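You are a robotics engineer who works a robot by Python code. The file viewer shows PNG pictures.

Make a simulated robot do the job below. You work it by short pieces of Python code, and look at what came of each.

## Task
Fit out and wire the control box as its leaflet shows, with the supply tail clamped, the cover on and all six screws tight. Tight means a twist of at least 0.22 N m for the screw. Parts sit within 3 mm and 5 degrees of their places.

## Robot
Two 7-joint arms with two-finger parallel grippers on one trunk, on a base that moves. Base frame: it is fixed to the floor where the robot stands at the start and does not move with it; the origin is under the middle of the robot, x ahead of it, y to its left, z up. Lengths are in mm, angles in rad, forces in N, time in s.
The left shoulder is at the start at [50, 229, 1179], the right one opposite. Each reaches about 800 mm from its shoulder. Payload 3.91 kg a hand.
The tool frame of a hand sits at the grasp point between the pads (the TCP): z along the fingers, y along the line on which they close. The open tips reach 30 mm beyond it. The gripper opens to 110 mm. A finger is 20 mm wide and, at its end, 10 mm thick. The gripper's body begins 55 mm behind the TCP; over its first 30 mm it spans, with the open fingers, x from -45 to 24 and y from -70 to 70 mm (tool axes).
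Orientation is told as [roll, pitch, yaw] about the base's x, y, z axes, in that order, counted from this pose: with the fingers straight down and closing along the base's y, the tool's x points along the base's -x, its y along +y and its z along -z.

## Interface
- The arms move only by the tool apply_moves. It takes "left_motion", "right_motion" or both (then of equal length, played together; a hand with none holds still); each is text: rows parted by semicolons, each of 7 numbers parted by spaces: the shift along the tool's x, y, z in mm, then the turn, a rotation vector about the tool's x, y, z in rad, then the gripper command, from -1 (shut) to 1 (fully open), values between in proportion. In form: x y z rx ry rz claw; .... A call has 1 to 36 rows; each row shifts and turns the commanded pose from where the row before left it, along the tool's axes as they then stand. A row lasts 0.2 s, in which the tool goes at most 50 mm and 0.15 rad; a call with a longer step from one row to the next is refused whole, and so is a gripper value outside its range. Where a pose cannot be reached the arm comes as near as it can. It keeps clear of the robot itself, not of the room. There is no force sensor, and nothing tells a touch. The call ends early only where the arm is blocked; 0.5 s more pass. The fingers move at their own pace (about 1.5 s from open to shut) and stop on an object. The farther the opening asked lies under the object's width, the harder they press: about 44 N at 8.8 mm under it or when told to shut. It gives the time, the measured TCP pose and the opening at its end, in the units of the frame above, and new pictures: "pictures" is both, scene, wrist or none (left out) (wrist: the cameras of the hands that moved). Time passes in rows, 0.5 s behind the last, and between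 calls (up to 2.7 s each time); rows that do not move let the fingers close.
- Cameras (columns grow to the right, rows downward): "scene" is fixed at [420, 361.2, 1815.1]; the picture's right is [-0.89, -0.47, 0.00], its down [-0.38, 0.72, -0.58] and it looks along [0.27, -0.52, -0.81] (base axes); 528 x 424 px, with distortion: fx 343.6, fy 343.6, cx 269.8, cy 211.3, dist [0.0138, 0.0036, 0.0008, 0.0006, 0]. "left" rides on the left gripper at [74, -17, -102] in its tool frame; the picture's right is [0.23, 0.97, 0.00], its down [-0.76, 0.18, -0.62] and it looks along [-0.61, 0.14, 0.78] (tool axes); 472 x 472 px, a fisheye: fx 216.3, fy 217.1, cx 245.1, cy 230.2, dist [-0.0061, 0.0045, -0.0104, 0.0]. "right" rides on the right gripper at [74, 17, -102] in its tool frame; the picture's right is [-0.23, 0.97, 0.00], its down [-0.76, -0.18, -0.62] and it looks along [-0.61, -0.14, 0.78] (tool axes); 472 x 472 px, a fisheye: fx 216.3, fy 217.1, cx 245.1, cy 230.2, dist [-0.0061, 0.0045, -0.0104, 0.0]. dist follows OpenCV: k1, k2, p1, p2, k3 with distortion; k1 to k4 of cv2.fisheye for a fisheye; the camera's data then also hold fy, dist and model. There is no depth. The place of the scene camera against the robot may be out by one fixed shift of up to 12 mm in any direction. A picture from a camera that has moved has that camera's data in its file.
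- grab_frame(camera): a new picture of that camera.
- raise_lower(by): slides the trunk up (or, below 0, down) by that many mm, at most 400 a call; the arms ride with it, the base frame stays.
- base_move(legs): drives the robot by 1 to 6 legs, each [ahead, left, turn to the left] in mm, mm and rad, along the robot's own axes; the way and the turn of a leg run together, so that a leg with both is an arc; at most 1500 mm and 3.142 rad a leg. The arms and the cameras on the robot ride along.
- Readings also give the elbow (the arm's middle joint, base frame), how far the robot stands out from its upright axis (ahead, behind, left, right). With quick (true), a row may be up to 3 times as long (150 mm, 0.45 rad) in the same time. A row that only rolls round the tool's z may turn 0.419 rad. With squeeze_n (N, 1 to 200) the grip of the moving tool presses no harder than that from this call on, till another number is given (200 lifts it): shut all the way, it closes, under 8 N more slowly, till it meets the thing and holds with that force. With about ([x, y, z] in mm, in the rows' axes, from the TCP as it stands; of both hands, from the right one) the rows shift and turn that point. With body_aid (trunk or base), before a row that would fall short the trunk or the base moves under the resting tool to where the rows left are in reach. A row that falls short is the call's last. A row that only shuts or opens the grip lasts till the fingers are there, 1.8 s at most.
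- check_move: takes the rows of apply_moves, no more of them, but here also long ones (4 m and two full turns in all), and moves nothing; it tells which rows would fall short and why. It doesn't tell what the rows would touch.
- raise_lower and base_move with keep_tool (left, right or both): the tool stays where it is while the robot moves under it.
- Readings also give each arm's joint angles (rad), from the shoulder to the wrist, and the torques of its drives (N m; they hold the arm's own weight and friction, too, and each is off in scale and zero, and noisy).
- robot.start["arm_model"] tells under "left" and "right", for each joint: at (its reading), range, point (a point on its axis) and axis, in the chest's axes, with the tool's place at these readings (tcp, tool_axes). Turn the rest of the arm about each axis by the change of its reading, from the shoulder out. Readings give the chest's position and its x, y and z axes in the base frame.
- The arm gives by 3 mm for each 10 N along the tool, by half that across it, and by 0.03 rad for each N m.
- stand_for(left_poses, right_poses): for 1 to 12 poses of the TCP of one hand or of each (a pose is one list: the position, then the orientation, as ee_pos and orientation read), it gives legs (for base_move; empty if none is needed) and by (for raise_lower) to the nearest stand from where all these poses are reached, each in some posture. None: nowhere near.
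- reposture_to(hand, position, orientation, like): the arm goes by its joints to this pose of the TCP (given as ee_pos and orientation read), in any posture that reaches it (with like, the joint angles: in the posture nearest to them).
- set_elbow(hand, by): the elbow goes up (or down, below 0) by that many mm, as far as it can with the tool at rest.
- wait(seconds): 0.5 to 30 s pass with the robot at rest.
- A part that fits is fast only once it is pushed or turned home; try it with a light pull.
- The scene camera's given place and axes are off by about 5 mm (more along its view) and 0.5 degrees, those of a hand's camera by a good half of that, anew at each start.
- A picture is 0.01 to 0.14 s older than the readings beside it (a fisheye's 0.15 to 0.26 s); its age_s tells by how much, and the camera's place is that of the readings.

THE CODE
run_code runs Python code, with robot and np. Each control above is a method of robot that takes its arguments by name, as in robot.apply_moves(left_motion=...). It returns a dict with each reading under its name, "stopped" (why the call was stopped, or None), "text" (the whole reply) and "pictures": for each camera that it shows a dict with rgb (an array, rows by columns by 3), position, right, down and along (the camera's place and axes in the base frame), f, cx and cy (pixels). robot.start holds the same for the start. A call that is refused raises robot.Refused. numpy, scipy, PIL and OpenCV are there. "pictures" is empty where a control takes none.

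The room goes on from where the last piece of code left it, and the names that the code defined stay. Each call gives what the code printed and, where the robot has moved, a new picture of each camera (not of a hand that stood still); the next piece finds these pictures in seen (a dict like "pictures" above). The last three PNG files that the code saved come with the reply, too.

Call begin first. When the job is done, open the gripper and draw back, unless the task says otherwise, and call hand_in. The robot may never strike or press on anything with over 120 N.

Request:
begin()

```text
The code runs in /workdir/runs/start0.
t: 0.0
left_ee_pos: [351.8, -19.2, 1147.7]
left_orientation: [0.001, -0.001, 0.002]
left_gripper_width: 110.1
left_joint angles: [2.007, 0.229, -1.522, 1.752, -1.124, 1.634, -1.593]
left_joint torques: [12.41, 0.81, 4.74, -3.0, 0.09, -0.09, 0.11]
left_elbow: [325.7, 280.9, 1313.0]
right_ee_pos: [295.0, -379.6, 1118.8]
right_orientation: [-0.001, 0.002, -0.001]
right_gripper_width: 110.1
right_joint angles: [0.808, 1.562, -0.314, 2.19, -1.272, 1.97, -2.456]
right_joint torques: [4.43, 6.4, 4.57, -1.04, -0.02, 0.04, 0.01]
right_elbow: [70.7, -534.4, 1187.2]
trunk travel left (down, up): [-399.0, 104.0]
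robot x, y, heading: [-0.6, -4.4, -0.003]
stands out: [403.0, 295.0, 328.0, 601.0]
chest position: [-0.9, -0.4, 1179.2]
chest axes: [[1.0, 0.0, 0.0], [0.0, 1.0, 0.0], [0.0, 0.0, 1.0]]
at 0 s; pictures: scene, right, left
```

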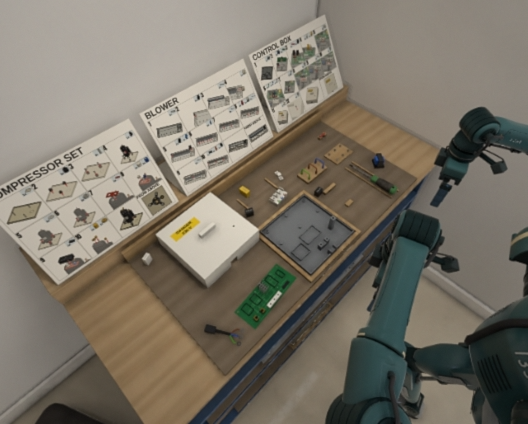

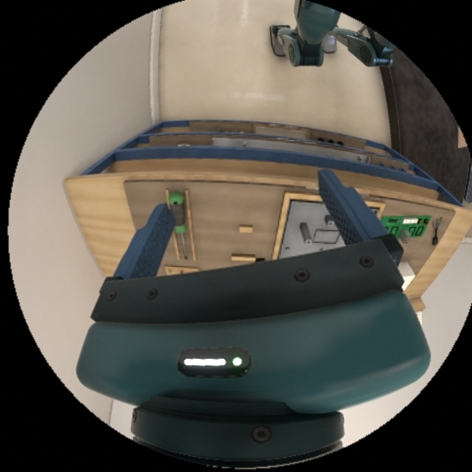

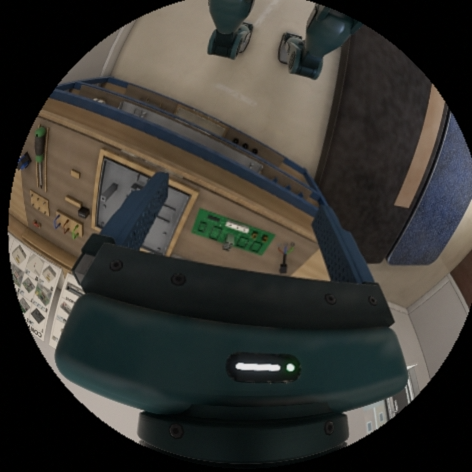

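```python
import os, cv2, json
from PIL import Image
print(os.getcwd(), os.listdir('.'))
s=robot.start
for k,v in s.items():
    if k!='pictures' and k!='text': print(k, v)
for c,p in s['pictures'].items():
    print(c,{k:(v if k!='rgb' else v.shape) for k,v in p.items()})
def save(rgb,name,box=None,z=3):
    im=Image.fromarray(rgb)
    if box is not None: im=im.crop(box)
    im=im.resize((int(im.width*z),int(im.height*z)),Image.LANCZOS)
    im.save(name)
save(s['pictures']['scene']['rgb'],'a.png',(100,0,440,380),3.5)
save(s['pictures']['scene']['rgb'],'b.png',(240,5,360,140),8)
```

```text
/workdir/runs/start0 ['now.json', '.link', '.new', '.mark', '.shown', 'printed.txt', 'pics']
stopped None
t 0.0
left_ee_pos [351.8, -19.2, 1147.7]
left_orientation [0.001, -0.001, 0.002]
left_gripper_width 110.1
left_joint angles [2.007, 0.229, -1.522, 1.752, -1.124, 1.634, -1.593]
left_joint torques [12.41, 0.81, 4.74, -3.0, 0.09, -0.09, 0.11]
left_elbow [325.7, 280.9, 1313.0]
right_ee_pos [295.0, -379.6, 1118.8]
right_orientation [-0.001, 0.002, -0.001]
right_gripper_width 110.1
right_joint angles [0.808, 1.562, -0.314, 2.19, -1.272, 1.97, -2.456]
right_joint torques [4.43, 6.4, 4.57, -1.04, -0.02, 0.04, 0.01]
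right_elbow [70.7, -534.4, 1187.2]
trunk travel left (down, up) [-399.0, 104.0]
robot x, y, heading [-0.6, -4.4, -0.003]
stands out [403.0, 295.0, 328.0, 601.0]
chest position [-0.9, -0.4, 1179.2]
chest axes [[1.0, 0.0, 0.0], [0.0, 1.0, 0.0], [0.0, 0.0, 1.0]]
arm_model {'left': {'at': [2.00748, 0.22846, -1.52175, 1.75231, -1.12434, 1.63328, -1.59279], 'range': [[-1.15192, 2.96706], [-0.40143, 2.56563], [-2.56563, 2.56563], [0.03491, 2.51327], [-2.86234, 2.86234], [-2.00713, 2.00713], [-3.00197, 3.00197]], 'point': [[50.0, 164.6, 0.0], [50.0, 229.0, 0.0], [132.1, 250.1, 38.3], [327.3, 279.8, 130.5], [347.4, 184.9, 145.2], [351.9, -18.6, 158.1], [351.9, -18.7, 103.1]], 'axis': [[0.0, -1.0, 0.0], [-0.4229, 0.0, 0.9062], [-0.8826, -0.2265, -0.4119], [0.4325, -0.0477, -0.9004], [-0.0219, 0.9977, -0.0634], [0.9998, 0.0219, -0.0005], [0.0005, 0.0009, 1.0]], 'slides': [False, False, False, False, False, False, False], 'tcp': [351.8, -18.8, -31.9], 'tool_axes': [[-1.0, 0.0, 0.0005], [0.0, 1.0, -0.0009], [-0.0005, -0.0009, -1.0]]}, 'right': {'at': [0.80896, 1.56224, -0.31433, 2.19021, -1.27217, 1.97117, -2.45638], 'range': [[-1.15192, 2.96706], [-0.40143, 2.56563], [-2.56563, 2.56563], [0.03491, 2.51327], [-2.86234, 2.86234], [-2.00713, 2.00713], [-3.00197, 3.00197]], 'point': [[50.0, -164.6, 0.0], [50.0, -229.0, 0.0], [50.6, -322.0, -0.6], [69.5, -538.9, 7.7], [148.3, -499.2, 50.5], [293.8, -380.4, 130.1], [293.8, -380.4, 75.1]], 'axis': [[0.0, -1.0, 0.0], [-0.6903, 0.0, -0.7236], [0.0062, -1.0, -0.0059], [-0.4747, -0.0082, 0.8801], [0.713, 0.5827, 0.3899], [-0.6328, 0.7743, 0.0001], [0.0001, 0.0002, -1.0]], 'slides': [False, False, False, False, False, False, False], 'tcp': [293.8, -380.3, -59.9], 'tool_axes': [[-1.0, -0.0001, -0.0001], [-0.0001, 1.0, 0.0002], [0.0001, 0.0002, -1.0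]]}}
scene {'position': array([ 420. ,  361.2, 1815.1]), 'right': array([-0.8852, -0.4653,  0.    ]), 'down': array([-0.3778,  0.7188, -0.5836]), 'along': array([ 0.2715, -0.5166, -0.812 ]), 'f': 343.6, 'cx': 269.8, 'cy': 211.3, 'fy': 343.6, 'dist': array([0.0138, 0.0036, 0.0008, 0.0006, 0.    ]), 'model': 'radial', 'age_s': 0.043, 'rgb': (424, 528, 3)}
right {'position': array([ 222.9, -362.4, 1221.6]), 'right': array([2.286e-01, 9.736e-01, 8.000e-04]), 'down': array([ 0.7604, -0.1789,  0.6244]), 'along': array([ 0.6081, -0.1421, -0.7811]), 'f': 216.3, 'cx': 245.1, 'cy': 230.2, 'fy': 217.1, 'dist': array([-0.0061,  0.0045, -0.0104,  0.    ]), 'model': 'fisheye', 'age_s': 0.249, 'rgb': (472, 472, 3)}
left {'position': array([ 278.5,  -36.7, 1249.7]), 'right': array([-2.280e-01,  9.737e-01, -8.000e-04]), 'down': array([0.7611, 0.1787, 0.6235]), 'along': array([ 0.6072,  0.1415, -0.7818]), 'f': 216.3, 'cx': 245.1, 'cy': 230.2, 'fy': 217.1, 'dist': array([-0.0061,  0.0045, -0.0104,  0.    ]), 'model': 'fisheye', 'age_s': 0.253, 'rgb': (472, 472, 3)}
at 0 s; pictures: a.png, b.png
```

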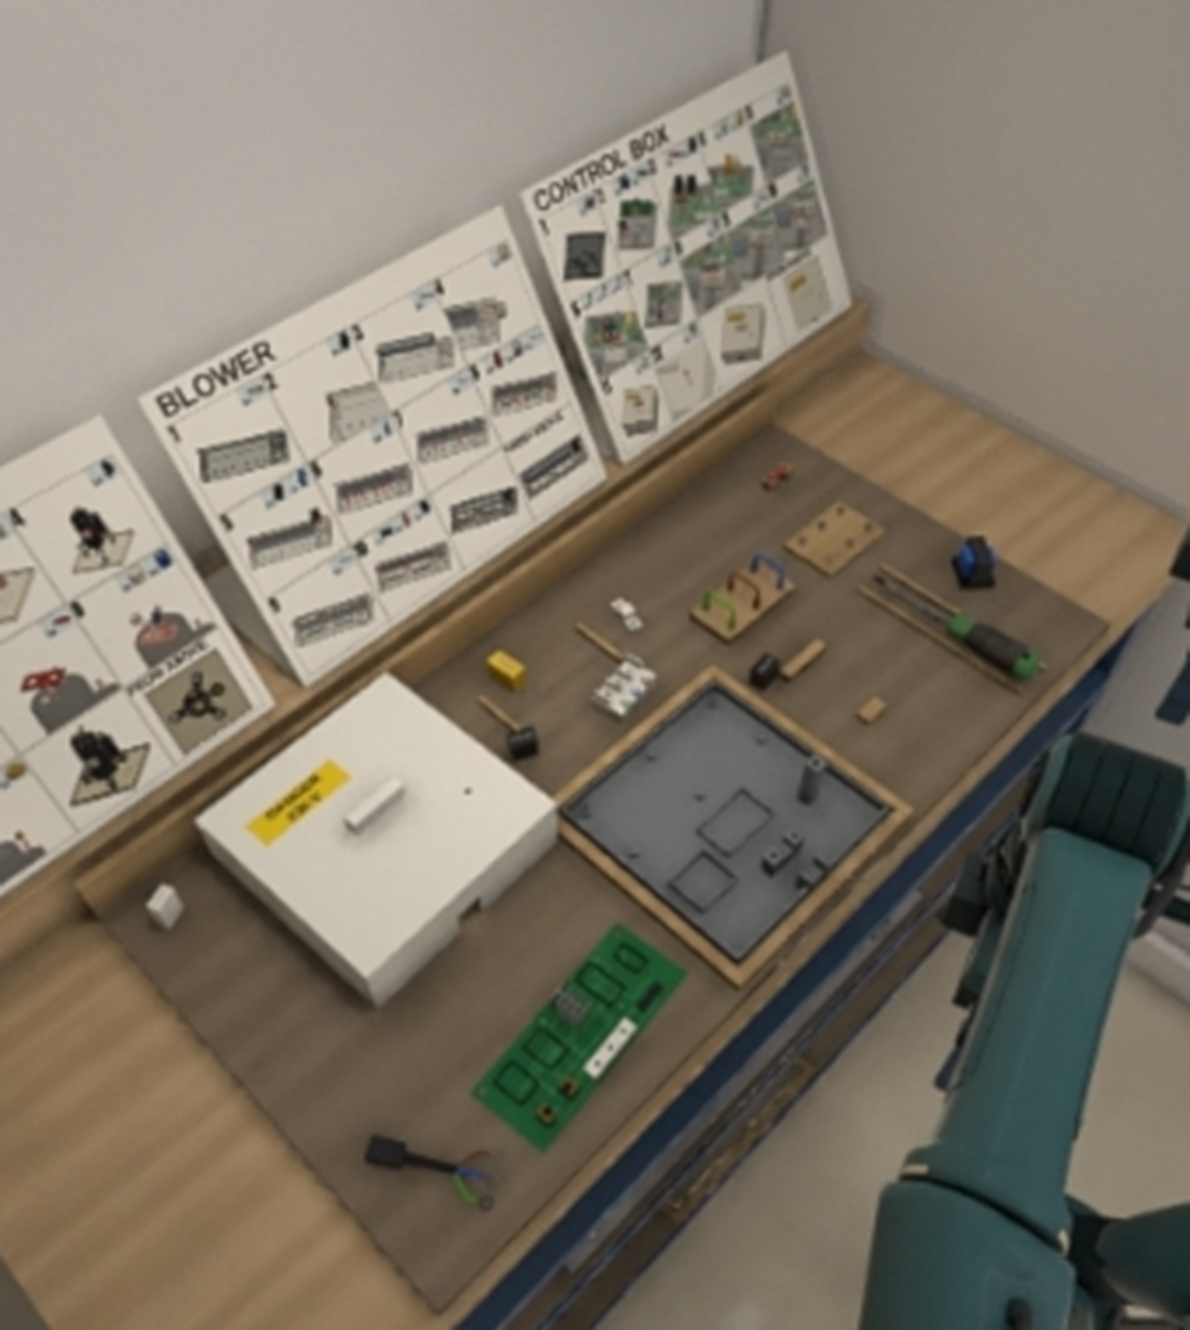

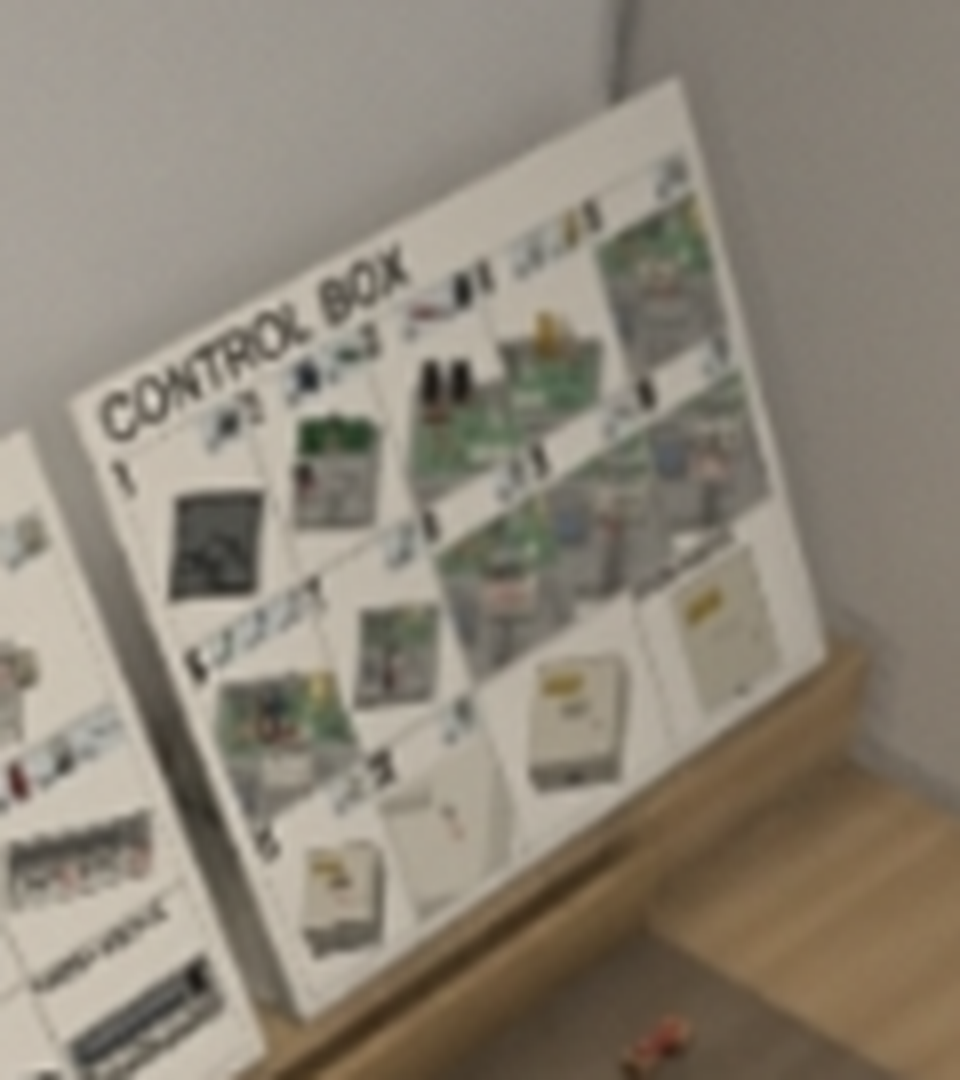

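```python
lib = r'''
import numpy as np, cv2, time
from PIL import Image, ImageDraw
from scipy.spatial.transform import Rotation as Rot
np.set_printoptions(precision=3,suppress=True,linewidth=160)
R0=np.diag([-1.,1,-1])
def o2R(o): return Rot.from_euler('xyz',o).as_matrix()@R0
def R2o(R): return Rot.from_matrix(R@R0).as_euler('xyz')
def camR(p): 
    R=np.array([p['right'],p['down'],p['along']],float)
    U,_,Vt=np.linalg.svd(R); return U@Vt
def Kof(p): return np.array([[p['f'],0,p['cx']],[0,p.get('fy',p['f']),p['cy']],[0,0,1.]])
def proj(p,P):
    P=np.atleast_2d(np.array(P,float)); c=(P-p['position'])@camR(p).T
    if p['model']=='fisheye':
        r=np.hypot(c[:,0],c[:,1])+1e-12; th=np.arctan2(r,c[:,2]); k=p['dist']
        td=th*(1+k[0]*th**2+k[1]*th**4+k[2]*th**6+k[3]*th**8)
        return np.c_[p['f']*td*c[:,0]/r+p['cx'],p['fy']*td*c[:,1]/r+p['cy']]
    if p['model']=='pin':
        return np.c_[p['f']*c[:,0]/c[:,2]+p['cx'],p['f']*c[:,1]/c[:,2]+p['cy']]
    return cv2.projectPoints(c,np.zeros(3),np.zeros(3),Kof(p),np.array(p['dist']))[0].reshape(-1,2)
def ray(p,uv):
    uv=np.atleast_2d(np.array(uv,float))
    if p['model']=='fisheye':
        x=(uv[:,0]-p['cx'])/p['f']; y=(uv[:,1]-p['cy'])/p['fy']; td=np.hypot(x,y)+1e-12; k=p['dist']; th=td.copy()
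        for i in range(20): th=td/(1+k[0]*th**2+k[1]*th**4+k[2]*th**6+k[3]*th**8)
        c=np.c_[np.sin(th)*x/td,np.sin(th)*y/td,np.cos(th)]
    elif p['model']=='pin':
        c=np.c_[(uv[:,0]-p['cx'])/p['f'],(uv[:,1]-p['cy'])/p['f'],np.ones(len(uv))]; c/=np.linalg.norm(c,axis=1)[:,None]
    else:
        n=cv2.undistortPoints(uv.reshape(-1,1,2),Kof(p),np.array(p['dist'])).reshape(-1,2)
        c=np.c_[n,np.ones(len(n))]; c/=np.linalg.norm(c,axis=1)[:,None]
    return c@camR(p)
def onz(p,uv,z):
    d=ray(p,uv); t=(z-p['position'][2])/d[:,2]
    r=p['position']+d*t[:,None]
    return r[0] if np.ndim(uv)==1 else r
def tri(obs):
    A=np.zeros((3,3)); b=np.zeros(3)
    for p,uv in obs:
        d=ray(p,uv)[0]; M=np.eye(3)-np.outer(d,d); A+=M; b+=M@p['position']
    X=np.linalg.solve(A,b)
    return X,[float(np.round(np.linalg.norm(proj(p,X)[0]-uv),1)) for p,uv in obs]
def save(rgb,name,box=None,z=3):
    im=Image.fromarray(rgb)
    if box is not None: im=im.crop(box)
    im=im.resize((int(im.width*z),int(im.height*z)),Image.LANCZOS)
    im.save(name)
def samp(p,P,shape):
    uv=proj(p,P).astype(np.float32)
    return cv2.remap(p['rgb'],uv[:,0].reshape(shape),uv[:,1].reshape(shape),cv2.INTER_CUBIC)
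def plane(p,O,ex,ey,w,h,s):
    xs=(np.arange(int(w*s))+.5)/s; ys=(np.arange(int(h*s))+.5)/s
    X,Y=np.meshgrid(xs,ys)
    P=np.array(O)+X.reshape(-1,1)*np.array(ex)+Y.reshape(-1,1)*np.array(ey)
    return samp(p,P,X.shape)
'''
open('lib.py','w').write(lib); exec(lib)
P0=s['pictures']
save(P0['right']['rgb'],'a.png',None,2.5); save(P0['left']['rgb'],'b.png',None,2.5)
# tray corners
print(tri([(P0['scene'],(360,231.5)),(P0['right'],(285,192.5)),(P0['left'],(102,150))]))
print(tri([(P0['scene'],(311,282)),(P0['left'],(197,189))]))
print(tri([(P0['scene'],(349,203)),(P0['right'],(246,229)),(P0['left'],(76,174))]))
```

```text
(array([ 444.925, -328.284,  837.151]), [1.5, 1.3, 2.1])
(array([513.961, -89.169, 830.574]), [0.6, 0.9])
(array([ 518.675, -426.657,  835.109]), [1.2, 1.5, 1.5])
at 0 s; pictures: a.png, b.png
```

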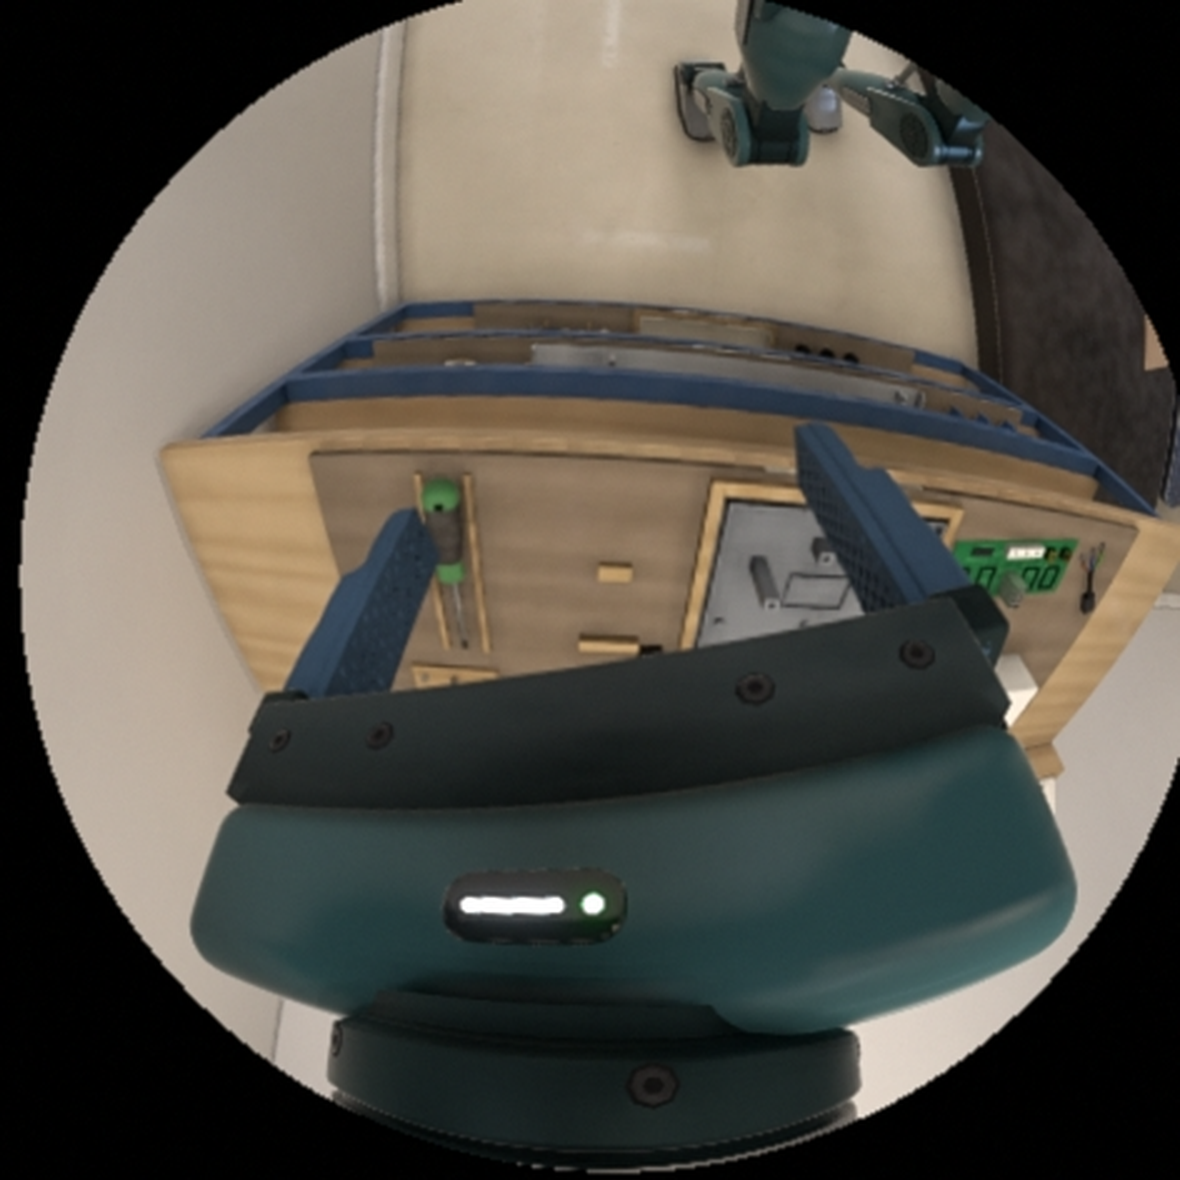

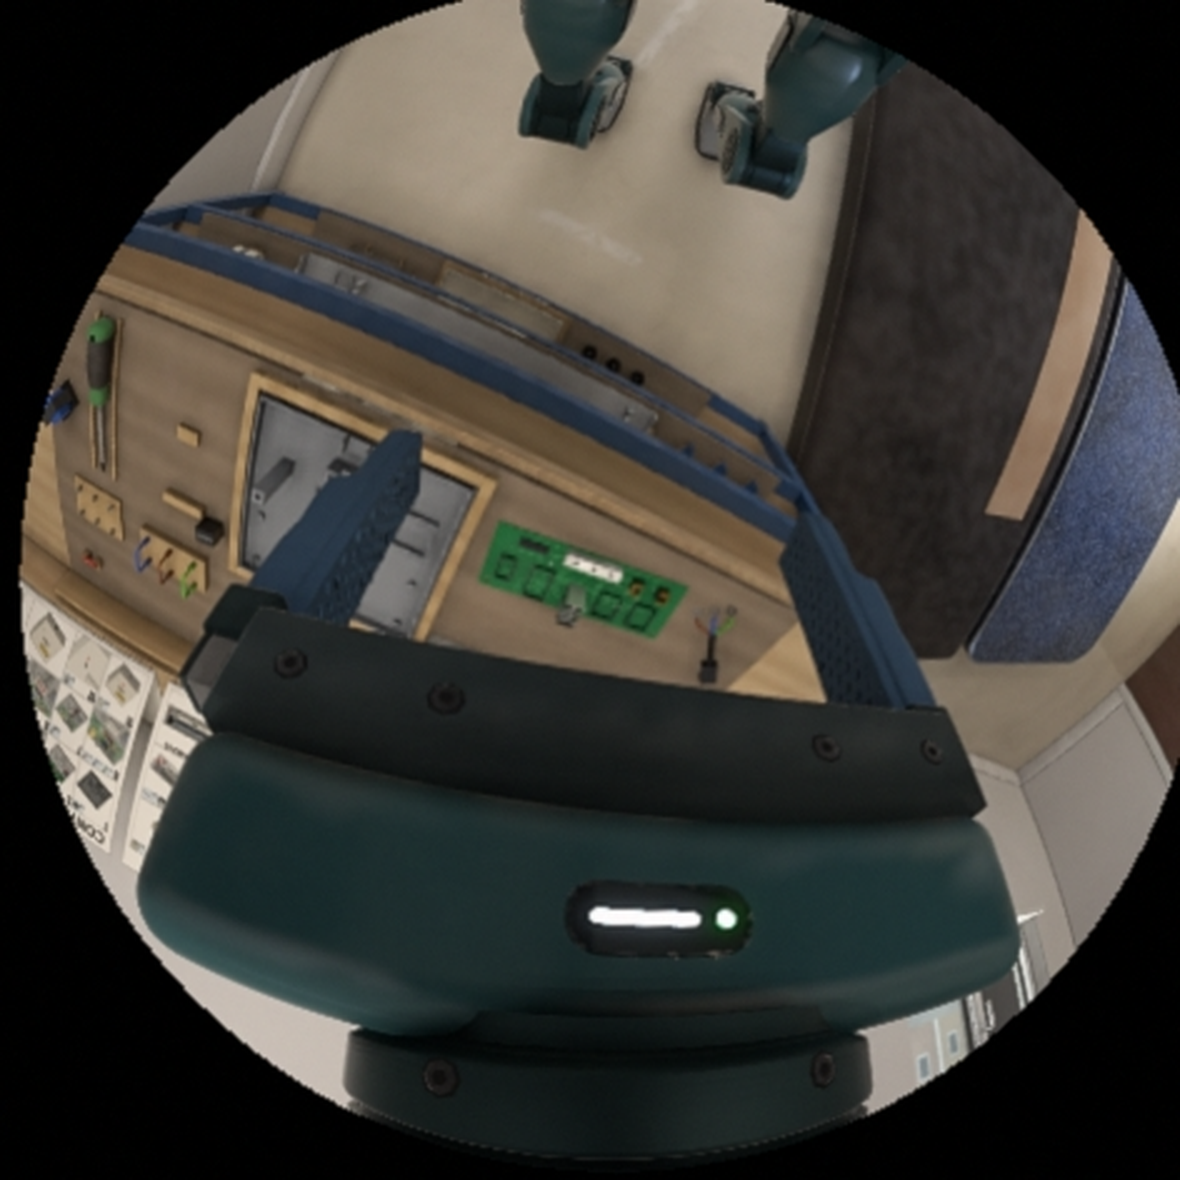

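```python
lib2=r'''
def topview(p,x0,x1,y0,y1,z,s,name=None,grid=50,F=None):
    # picture up = +x, picture left = +y ; F: optional frame (origin, yaw)
    if F is None: O=np.array([x1,y1,z],float); ex=np.array([0,-1.,0]); ey=np.array([-1.,0,0])
    else:
        c,sn=np.cos(F[2]),np.sin(F[2]); u=np.array([c,sn,0]); v=np.array([-sn,c,0])
        O=np.array([F[0],F[1],z])+u*x1+v*y1; ex=-v; ey=-u
    a=plane(p,O,ex,ey,y1-y0,x1-x0,s)
    im=Image.fromarray(a); d=ImageDraw.Draw(im,'RGBA')
    if grid:
        for x in np.arange(np.ceil(x0/grid)*grid,x1+1e-6,grid):
            d.line([(0,(x1-x)*s),(im.width,(x1-x)*s)],fill=(0,255,255,55)); d.text((2,(x1-x)*s+1),'%g'%x,fill=(255,255,0,255))
        for y in np.arange(np.ceil(y0/grid)*grid,y1+1e-6,grid):
            d.line([((y1-y)*s,0),((y1-y)*s,im.height)],fill=(0,255,255,55)); d.text(((y1-y)*s+2,2),'%g'%y,fill=(255,255,0,255))
    if name: im.save(name)
    return im
'''
exec(lib2); open('lib.py','a').write(lib2)
topview(P0['scene'],250,1100,-900,500,828,1,'a.png')
sc=P0['scene']
print(tri([(sc,(248.7,54.6)),(P0['left'],(43,340))]))
print(tri([(sc,(277.7,132.5)),(P0['left'],(64,269))]))
```

```text
(array([1024.795, -625.435, 1151.071]), [0.8, 0.6])
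(array([ 878.959, -570.624,  893.424]), [1.7, 1.5])
at 0 s; pictures: a.png
```

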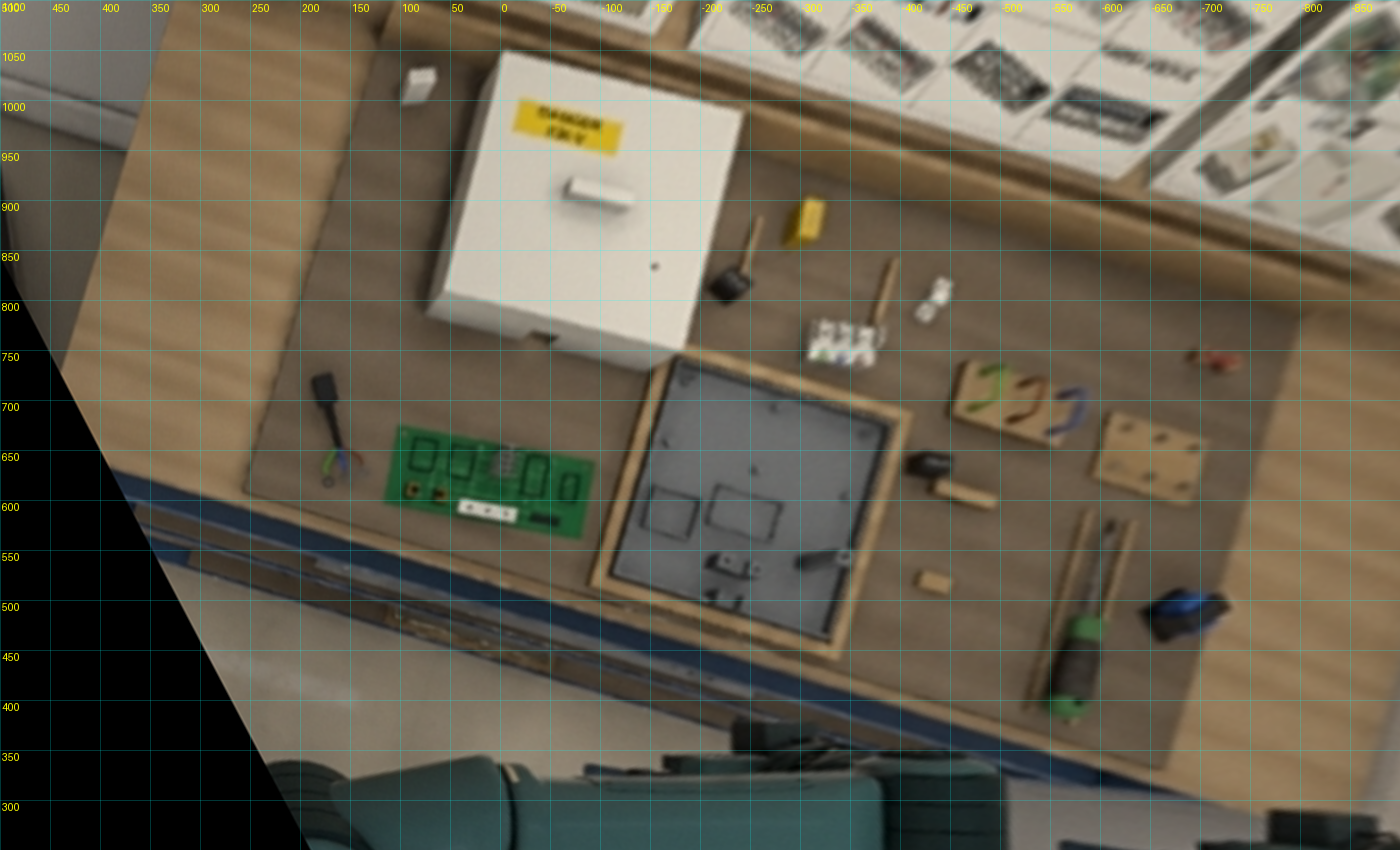

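```python
YAW=np.radians(-16.8)
U=np.array([np.cos(YAW),np.sin(YAW),0]); V=np.array([-np.sin(YAW),np.cos(YAW),0])
def uv_(P): P=np.array(P); return np.array([P@U,P@V,P[2]])
r=P0['right'];l=P0['left']
for q in [(160,20),(159,70),(159,120)]: print('wall',uv_(onz(r,q,0)))
print('bench corner',uv_(onz(r,(65,180),825)))
print('bench leg',uv_(onz(r,(160,122),100)))
print('knee',tri([(r,(305,63)),(l,(222,56))]), tri([(r,(380,64)),(l,(304,76))]))
print(robot.stand_for(right_poses=[[760,-700,860,0,0,YAW]]))
print(robot.stand_for(right_poses=[[870,-290,860,0,0,YAW]]))
print(robot.stand_for(left_poses=[[990,90,860,0,0,YAW]]))
print(robot.check_move(right_motion="-300 0 250 0 0 0 1")['text'])
```

```text
wall [-104.919 -762.423    0.   ]
wall [ 218.516 -754.433    0.   ]
wall [ 518.646 -763.825    0.   ]
bench corner [ 499.227 -733.825  825.   ]
bench leg [ 513.827 -719.377  100.   ]
knee (array([ 182.435, -140.71 ,  424.198]), [1.2, 1.2]) (array([184.765, 150.811, 456.325]), [0.9, 1.0])
{'stopped': None, 'text': 'legs: [[75.0, -375.0, 0.0], [0.0, 0.0, 1.047]]\nby: -100.0', 'legs': [[75.0, -375.0, 0.0], [0.0, 0.0, 1.047]], 'by': -100.0, 'pictures': {}}
{'stopped': None, 'text': 'legs: [[150.0, -150.0, 0.0], [0.0, 0.0, 1.047]]\nby: -100.0', 'legs': [[150.0, -150.0, 0.0], [0.0, 0.0, 1.047]], 'by': -100.0, 'pictures': {}}
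{'stopped': None, 'text': 'legs: [[225.0, 75.0, 0.0], [0.0, 0.0, -1.047]]\nby: -100.0', 'legs': [[225.0, 75.0, 0.0], [0.0, 0.0, -1.047]], 'by': -100.0, 'pictures': {}}
every row is in reach
at 0 s; pictures: scene
```

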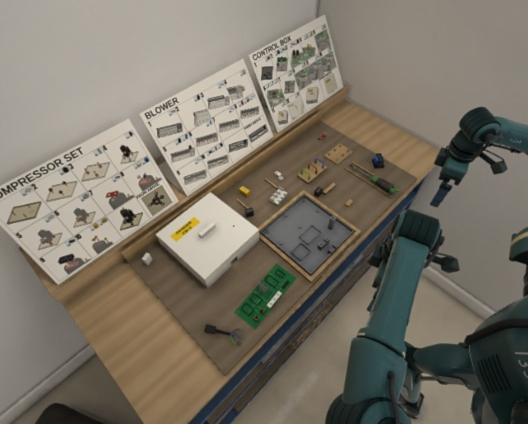

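```python
lib3=r'''
YAW=np.radians(-16.8)
Rb=Rot.from_euler('z',-YAW).as_matrix()   # base -> bench
ST={}; LAST={}; GR={'left':1.,'right':1.}; PIC={}; LOG=[]
def cam2b(p,hand=None):
    q=dict(p)
    for k in ('position','right','down','along'): q[k]=Rb@np.array(p[k],float)
    return q
def upd(r):
    for k,v in r.items():
        if k not in('pictures','text'): ST[k]=v
    LAST['r']=r
    for c,p in r.get('pictures',{}).items():
        q=cam2b(p); q['cam']=c
        if c in('left','right'): q['tool']=pose(c); q['w']=ST[c+'_gripper_width']
        PIC[c]=q
    if r.get('stopped'): print('STOPPED:',r['stopped'])
    return r
def pose(h): return Rb@np.array(ST[h+'_ee_pos'],float), Rb@o2R(ST[h+'_orientation'])
def ori(yaw=0,pitch=0,roll=0): return o2R(np.radians([roll,pitch,yaw]))
def tobase(p,R): return list(map(float,Rb.T@np.array(p,float))), list(map(float,R2o(Rb.T@R)))
def show(h=None):
    for hh in ([h] if h else ['left','right']):
        p,R=pose(hh); print(hh,p.round(1),'rpy',np.degrees(R2o(R)).round(1),'w',ST[hh+'_gripper_width'],'q',np.round(ST[hh+'_joint angles'],2),'el',(Rb@np.array(ST[hh+'_elbow'])).round(0))
def basep():
    x,y,t=ST['robot x, y, heading']; b=Rb@np.array([x,y,0]); return np.array([b[0],b[1],t-YAW])
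def g2c(w): return float(np.clip(w/55.-1,-1,1))
def rows_between(p0,Ra,p1,R1,step,rstep,g,nmin=1):
    rv=Rot.from_matrix(Ra.T@R1).as_rotvec(); d=np.array(p1,float)-p0
    n=max(nmin,int(np.ceil(np.linalg.norm(d)/step-1e-9)),int(np.ceil(np.linalg.norm(rv)/rstep-1e-9)))
    rows=[]; R=Ra
    for i in range(n):
        rows.append(list(R.T@d/n)+list(rv/n)+[g]); R=R@Rot.from_rotvec(rv/n).as_matrix()
    return rows
def txt(rows): return '; '.join(' '.join('%.5f'%x for x in r) for r in rows)
def play(h,rows,pictures='none',**kw):
    for i in range(0,len(rows),36):
        last=i+36>=len(rows)
        a={h+'_motion':txt(rows[i:i+36])}; a.update(kw)
        if last and pictures!='none': a['pictures']=pictures
        r=upd(robot.apply_moves(**a))
        if r.get('stopped'): break
    return r
def go(h,p=None,R=None,w=None,step=30,rstep=0.12,pictures='none',**kw):
    p0,Ra=pose(h)
    if p is None: p=p0
    if R is None: R=Ra
    if w is not None: GR[h]=g2c(w)
    return play(h,rows_between(p0,Ra,p,R,step,rstep,GR[h]),pictures,**kw)
def chk(h,p,R):
    p0,Ra=pose(h)
    return robot.check_move(**{h+'_motion':txt(rows_between(p0,Ra,p,R,1e4,0.5,GR[h],4))})['text']
def grab(c):
    upd(robot.grab_frame(camera=c)); return PIC[c]
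def drive(u,v,t=0,**kw):
    b=basep(); c,s_=np.cos(b[2]),np.sin(b[2]); d=np.array([u-b[0],v-b[1]])
    legs=[]
    if np.linalg.norm(d)>3: legs.append([float(c*d[0]+s_*d[1]),float(-s_*d[0]+c*d[1]),0.])
    if abs(t-b[2])>0.01: legs.append([0.,0.,float(t-b[2])])
    r=upd(robot.base_move(legs=legs,**kw)); print('base',basep(),ST['stands out']); return r
'''
exec(lib3); open('lib.py','a').write(lib3)
upd(robot.start); S0=dict(PIC); show()
r=go('right',Rb@np.array([400,-260,1130]),Rb@ori()); print(r['text'])
r=go('left',Rb@np.array([380,200,1147]),Rb@ori()); print(r['text'])
```

```text
left [ 342.3   83.3 1147.7] rpy [ 0.1 -0.1 16.9] w 110.1 q [ 2.01  0.23 -1.52  1.75 -1.12  1.63 -1.59] el [ 231.  363. 1313.]
right [ 392.1 -278.1 1118.8] rpy [-0.1  0.1 16.7] w 110.1 q [ 0.81  1.56 -0.31  2.19 -1.27  1.97 -2.46] el [ 222. -491. 1187.]
t: 2.2
left_ee_pos: [351.7, -19.1, 1147.5]
left_orientation: [0.001, -0.001, 0.002]
left_gripper_width: 110.1
left_joint angles: [2.004, 0.229, -1.518, 1.752, -1.126, 1.635, -1.592]
left_joint torques: [12.7, 0.95, 5.3, -3.19, 0.18, 0.02, 0.07]
left_elbow: [330.0, 278.1, 1308.2]
right_ee_pos: [398.6, -262.5, 1132.1]
right_orientation: [-0.001, 0.002, -0.001]
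right_gripper_width: 110.1
right_joint angles: [1.785, 1.025, -1.358, 1.937, -1.312, 1.897, -2.173]
right_joint torques: [9.42, -1.08, 5.33, -0.74, 0.07, -0.03, -0.04]
right_elbow: [225.1, -484.5, 1221.6]
right joints allow a turn about the tool's z of: [5.236, -0.873]
trunk travel left (down, up): [-399.0, 104.0]
robot x, y, heading: [-0.6, -4.4, -0.003]
stands out: [446.0, 295.0, 329.0, 550.0]
chest position: [-1.0, -0.3, 1179.1]
chest axes: [[1.0, 0.0, 0.0001], [0.0, 1.0, -0.0001], [-0.0001, 0.0001, 1.0]]
t: 4.3
left_ee_pos: [380.6, 199.1, 1147.5]
left_orientation: [-0.003, 0.0, 0.0]
left_gripper_width: 110.1
left_joint angles: [1.969, 0.887, -1.513, 1.981, -1.185, 1.796, -1.995]
left_joint torques: [11.18, -3.06, 4.55, -2.15, 0.01, 0.01, 0.13]
left_elbow: [245.9, 459.6, 1260.4]
right_ee_pos: [398.5, -262.8, 1132.6]
right_orientation: [-0.001, 0.002, -0.001]
right_gripper_width: 110.1
right_joint angles: [1.785, 1.025, -1.356, 1.937, -1.311, 1.899, -2.173]
right_joint torques: [9.6, -1.72, 5.21, -1.01, -0.03, 0.07, 0.02]
right_elbow: [225.1, -484.5, 1221.6]
left joints allow a turn about the tool's z of: [1.047, -5.411]
trunk travel left (down, up): [-399.0, 104.0]
robot x, y, heading: [-0.6, -4.4, -0.003]
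stands out: [446.0, 295.0, 518.0, 550.0]
chest position: [-1.0, -0.4, 1179.0]
chest axes: [[1.0, 0.0, 0.0001], [0.0, 1.0, 0.0], [-0.0001, 0.0, 1.0]]
at 4 s; pictures: scene, right, left
```

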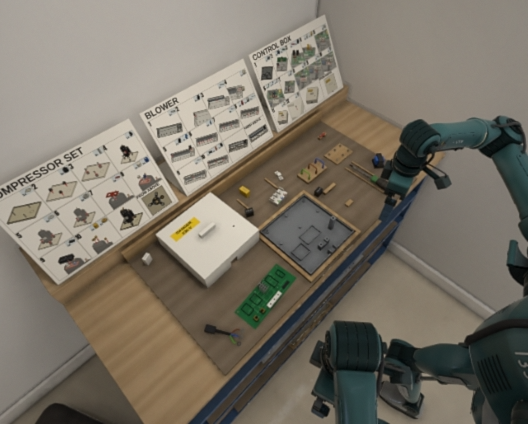

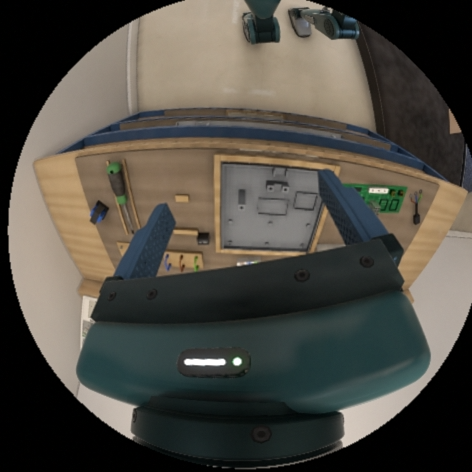

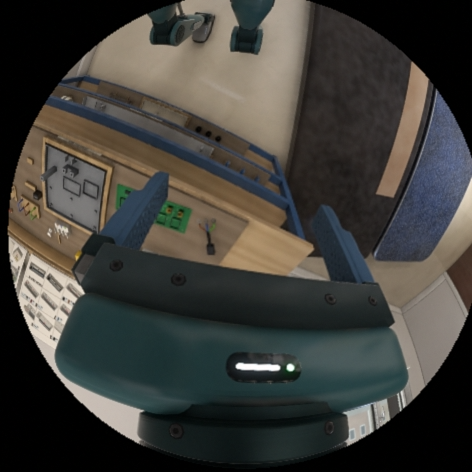

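```python
upd(robot.base_move(legs=[[0,0,float(YAW)]])); print(basep())
r=drive(240,-130); print(r['text']); show()
```

```text
[-0.663  1.158  0.004]
STOPPED: stopped in leg 1: the robot was blocked (the scanner: something stands in the base's way); the commanded pose is now the measured one
base [ 213.121 -116.681    0.003] [446.0, 295.0, 517.0, 550.0]
t: 11.9
left_ee_pos: [591.8, -94.0, 1147.4]
left_orientation: [-0.002, -0.001, -0.289]
left_gripper_width: 110.1
left_joint angles: [1.97, 0.885, -1.515, 1.981, -1.185, 1.796, -1.993]
left_joint torques: [11.04, -2.56, 4.71, -2.34, 0.08, -0.03, 0.09]
left_elbow: [536.7, 190.6, 1261.6]
right_ee_pos: [477.9, -540.2, 1132.4]
right_orientation: [0.0, 0.0, -0.292]
right_gripper_width: 110.1
right_joint angles: [1.787, 1.025, -1.356, 1.937, -1.312, 1.899, -2.173]
right_joint torques: [9.29, -1.56, 5.26, -0.78, -0.03, 0.04, 0.01]
right_elbow: [245.5, -702.6, 1220.1]
trunk travel left (down, up): [-399.0, 104.0]
robot x, y, heading: [170.3, -173.3, -0.29]
stands out: [446.0, 295.0, 517.0, 550.0]
chest position: [169.9, -175.1, 1179.3]
chest axes: [[0.9584, -0.2854, 0.0], [0.2854, 0.9584, 0.0], [0.0, 0.0, 1.0]]
stopped in leg 1: the robot was blocked (the scanner: something stands in the base's way); the commanded pose is now the measured one
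left [ 593.7   81.1 1147.4] rpy [-0.1 -0.1  0.2] w 110.1 q [ 1.97  0.88 -1.52  1.98 -1.18  1.8  -1.99] el [ 459.  338. 1262.]
right [ 613.6 -379.  1132.4] rpy [0.  0.  0.1] w 110.1 q [ 1.79  1.02 -1.36  1.94 -1.31  1.9  -2.17] el [ 438. -602. 1220.]
at 12 s; pictures: scene, right, left
```

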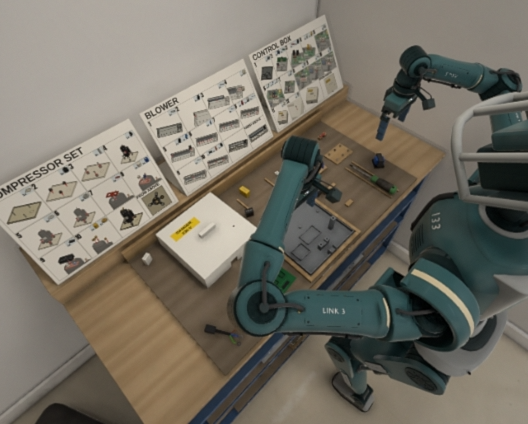

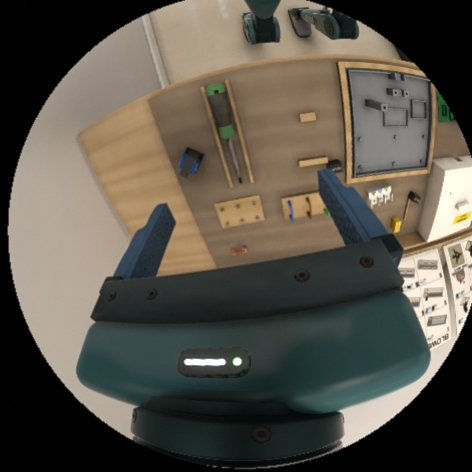

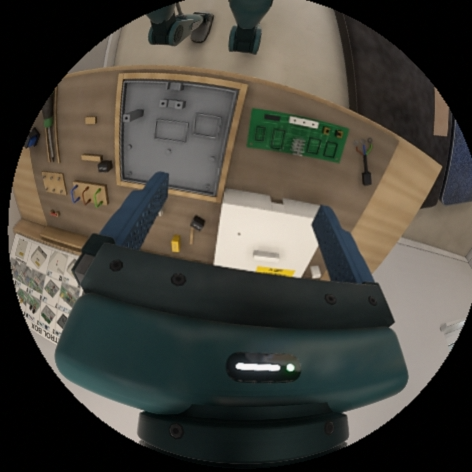

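```python
CT={'right':np.array([74,17,-102.]),'left':np.array([74,-17,-102.])}
R=ori(0,-59); cam=np.array([850,-480,1150.]); p=cam-R@CT['right']; print(p)
print(chk('right',p,R))
r=go('right',p,R,pictures='wrist'); show('right')
LO=np.array([1162,-300,1151.]); LX=np.array([0,-1.,0]); LY=np.array([-.517,0,-.856])
a=plane(PIC['right'],LO-20*LX-20*LY,LX,LY,480,340,2.5); Image.fromarray(a).save('a.png')
```

```text
[ 975.544 -497.    1160.896]
every row is in reach
right [ 975.9 -496.1 1160. ] rpy [  0.3 -59.1  -0.3] w 110.1 q [ 1.61  0.66 -1.31  0.83 -1.93  0.78 -2.92] el [ 525. -522. 1190.]
at 15 s; pictures: scene, right, a.png
```

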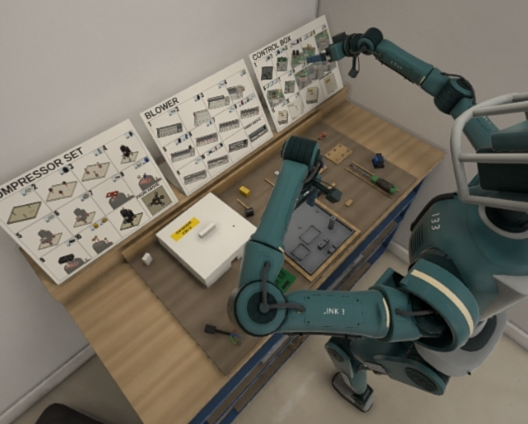

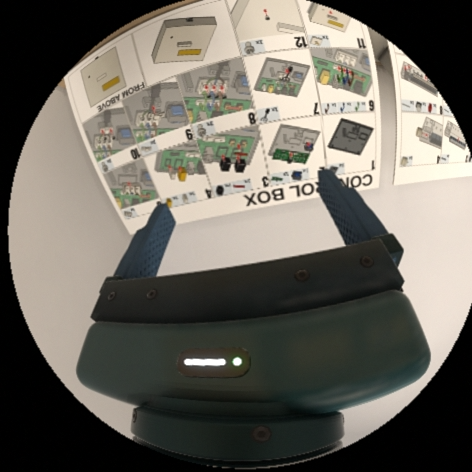

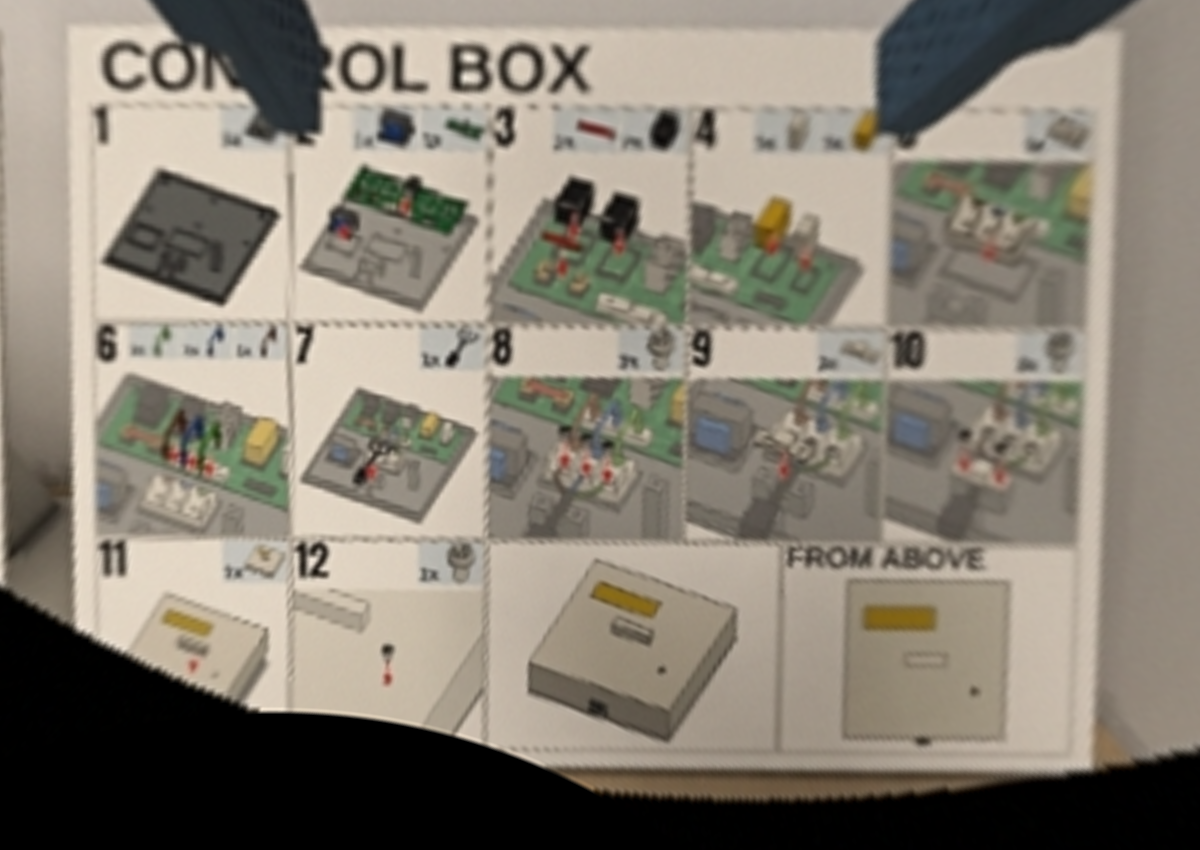

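```python
LN=np.array([-.856,0,.517])
def leafpose(x,y,d,pitch=-62,yaw=0):
    R=ori(yaw,pitch); cam=LO+x*LX+y*LY+d*LN; return cam-R@CT['right'],R
for x in (80,200,330):
  for y in (110,200):
    p,R=leafpose(x,y,165); print(x,y,p.round(),chk('right',p,R))
```

```text
80 110 [1089. -397. 1160.] right hand would fall short: row 2, 3, 4 (row 2: joint 7 at its end (1 is at the shoulder); short by 25.0 mm and 0.0 rad; no clear posture reaches the last pose from here; it does with the base 100.0 mm ahead and 0.0 to the left; with body_aid the robot looks for a place from which the rows are in reach)
80 200 [1042. -397. 1083.] every row is in reach
200 110 [1089. -517. 1160.] right hand would fall short: row 1, 2, 3, 4 (row 1: joint 7 at its end (1 is at the shoulder); short by 13.0 mm and 0.0 rad; no clear posture reaches the last pose from here; it does with the base 200.0 mm ahead and 0.0 to the left; with body_aid the robot looks for a place from which the rows are in reach)
200 200 [1042. -517. 1083.] right hand would fall short: row 2, 3, 4 (row 2: joint 7 at its end (1 is at the shoulder); short by 21.0 mm and 0.017 rad; no clear posture reaches the last pose from here; it does with the base 100.0 mm ahead and 0.0 to the left; with body_aid the robot looks for a place from which the rows are in reach)
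330 110 [1089. -647. 1160.] right hand would fall short: row 1, 2, 3, 4 (row 1: joint 7 at its end (1 is at the shoulder); short by 32.0 mm and 0.017 rad; no clear posture reaches the last pose from here; it does with the base 200.0 mm ahead and 0.0 to the left; with body_aid the robot looks for a place from which the rows are in reach)
330 200 [1042. -647. 1083.] right hand would fall short: row 1, 2, 3, 4 (row 1: joint 7 at its end (1 is at the shoulder); short by 23.0 mm and 0.0 rad; no clear posture reaches the last pose from here; it does with the base 200.0 mm ahead and 0.0 to the left; with body_aid the robot looks for a place from which the rows are in reach)
at 15 s; pictures: scene
```

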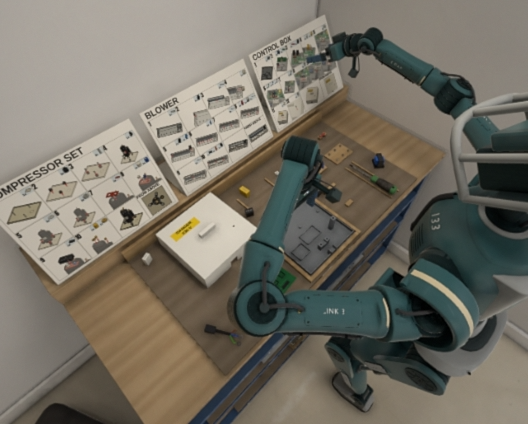

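```python
lib4=r'''
AM=robot.start['arm_model']
def chest():
    return Rb@np.array(ST['chest position'],float), Rb@np.array(ST['chest axes'],float).T
def rod(a,t):
    K=np.array([[0,-a[2],a[1]],[a[2],0,-a[0]],[-a[1],a[0],0]]); return np.eye(3)+np.sin(t)*K+(1-np.cos(t))*K@K
AMP={h:(np.array(AM[h]['point']),np.array([a/np.linalg.norm(a) for a in np.array(AM[h]['axis'])]),np.array(AM[h]['at']),np.array(AM[h]['tcp']),Rot.from_matrix(np.array(AM[h]['tool_axes']).T).as_matrix(),np.array(AM[h]['range'])) for h in('left','right')}
def fk(h,q,ch=None,full=False):
    pts,ax,at,tcp,TA,rg=AMP[h]; t,R=ch if ch is not None else chest(); t=t.copy(); Ps=[];As=[]
    for i in range(7):
        Ps.append(R@pts[i]+t); As.append(R@ax[i]); Ri=rod(ax[i],q[i]-at[i])
        t=t+R@(pts[i]-Ri@pts[i]); R=R@Ri
    if full: return R@tcp+t,R@TA,np.array(Ps),np.array(As)
    return R@tcp+t,R@TA
def jac(h,q,ch=None):
    p,R,Ps,As=fk(h,q,ch,True); return np.vstack([np.cross(As,p-Ps).T,As.T])
def ik(h,p,R,q0=None,ch=None,it=60,mid=0.0):
    q=np.array(ST[h+'_joint angles'] if q0 is None else q0,float); rg=AMP[h][5]
    for i in range(it):
        pp,RR,Ps,As=fk(h,q,ch,True); J=np.vstack([np.cross(As,pp-Ps).T/200,As.T])
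        e=np.r_[(p-pp)/200,Rot.from_matrix(R@RR.T).as_rotvec()]
        if np.linalg.norm(e)<1e-4 and (mid==0 or i>25): break
        Ji=J.T@np.linalg.inv(J@J.T+1e-3*np.eye(6)); dq=Ji@e
        if mid and i<25:
            x=(q-rg.mean(1))/(rg[:,1]-rg[:,0])*2; dq+=(np.eye(7)-Ji@J)@(-mid*x**3)
        q=np.clip(q+dq*min(1,0.4/(np.abs(dq).max()+1e-9)),rg[:,0]+.02,rg[:,1]-.02)
    return q,float(np.linalg.norm(e))*200
def chest_at(u,v,t,z=None):
    return np.array([u,v,ST['chest position'][2] if z is None else z],float),Rot.from_euler('z',t).as_matrix()
def repo(h,p,R,like=None):
    a,o=tobase(p,R); kw={} if like is None else {'like':[float(x) for x in like]}
    return upd(robot.reposture_to(hand=h,position=a,orientation=o,**kw))
'''
exec(lib4); open('lib.py','a').write(lib4)
for h in('left','right'):
    p,R=fk(h,ST[h+'_joint angles']); print(p-pose(h)[0],Rot.from_matrix(R.T@pose(h)[1]).as_rotvec())
go('right',[780,-380,1160],ori(0,-45)); show('right')
r=drive(213,-117,0.6); show()
```

```text
[ 0.793  0.66  -1.145] [-0.001 -0.002 -0.001]
[ 0.879 -0.63  -0.749] [-0.002 -0.001  0.   ]
right [ 779.6 -384.3 1161. ] rpy [ -0.2 -45.1   0.2] w 110.1 q [ 1.69  0.98 -1.34  1.85 -2.02  1.36 -2.27] el [ 453. -592. 1203.]
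base [ 215.234 -120.222    0.604] [593.0, 295.0, 517.0, 544.0]
left [ 415.4  261.  1146.6] rpy [ 0.  -0.1 34.6] w 110.1 q [ 1.97  0.88 -1.51  1.98 -1.18  1.8  -1.99] el [ 157.  393. 1260.]
right [ 830.9  -19.1 1162.8] rpy [ -0.2 -45.   34.7] w 110.1 q [ 1.69  0.98 -1.34  1.84 -2.01  1.36 -2.28] el [ 681. -375. 1203.]
at 19 s; pictures: scene, right, left
```

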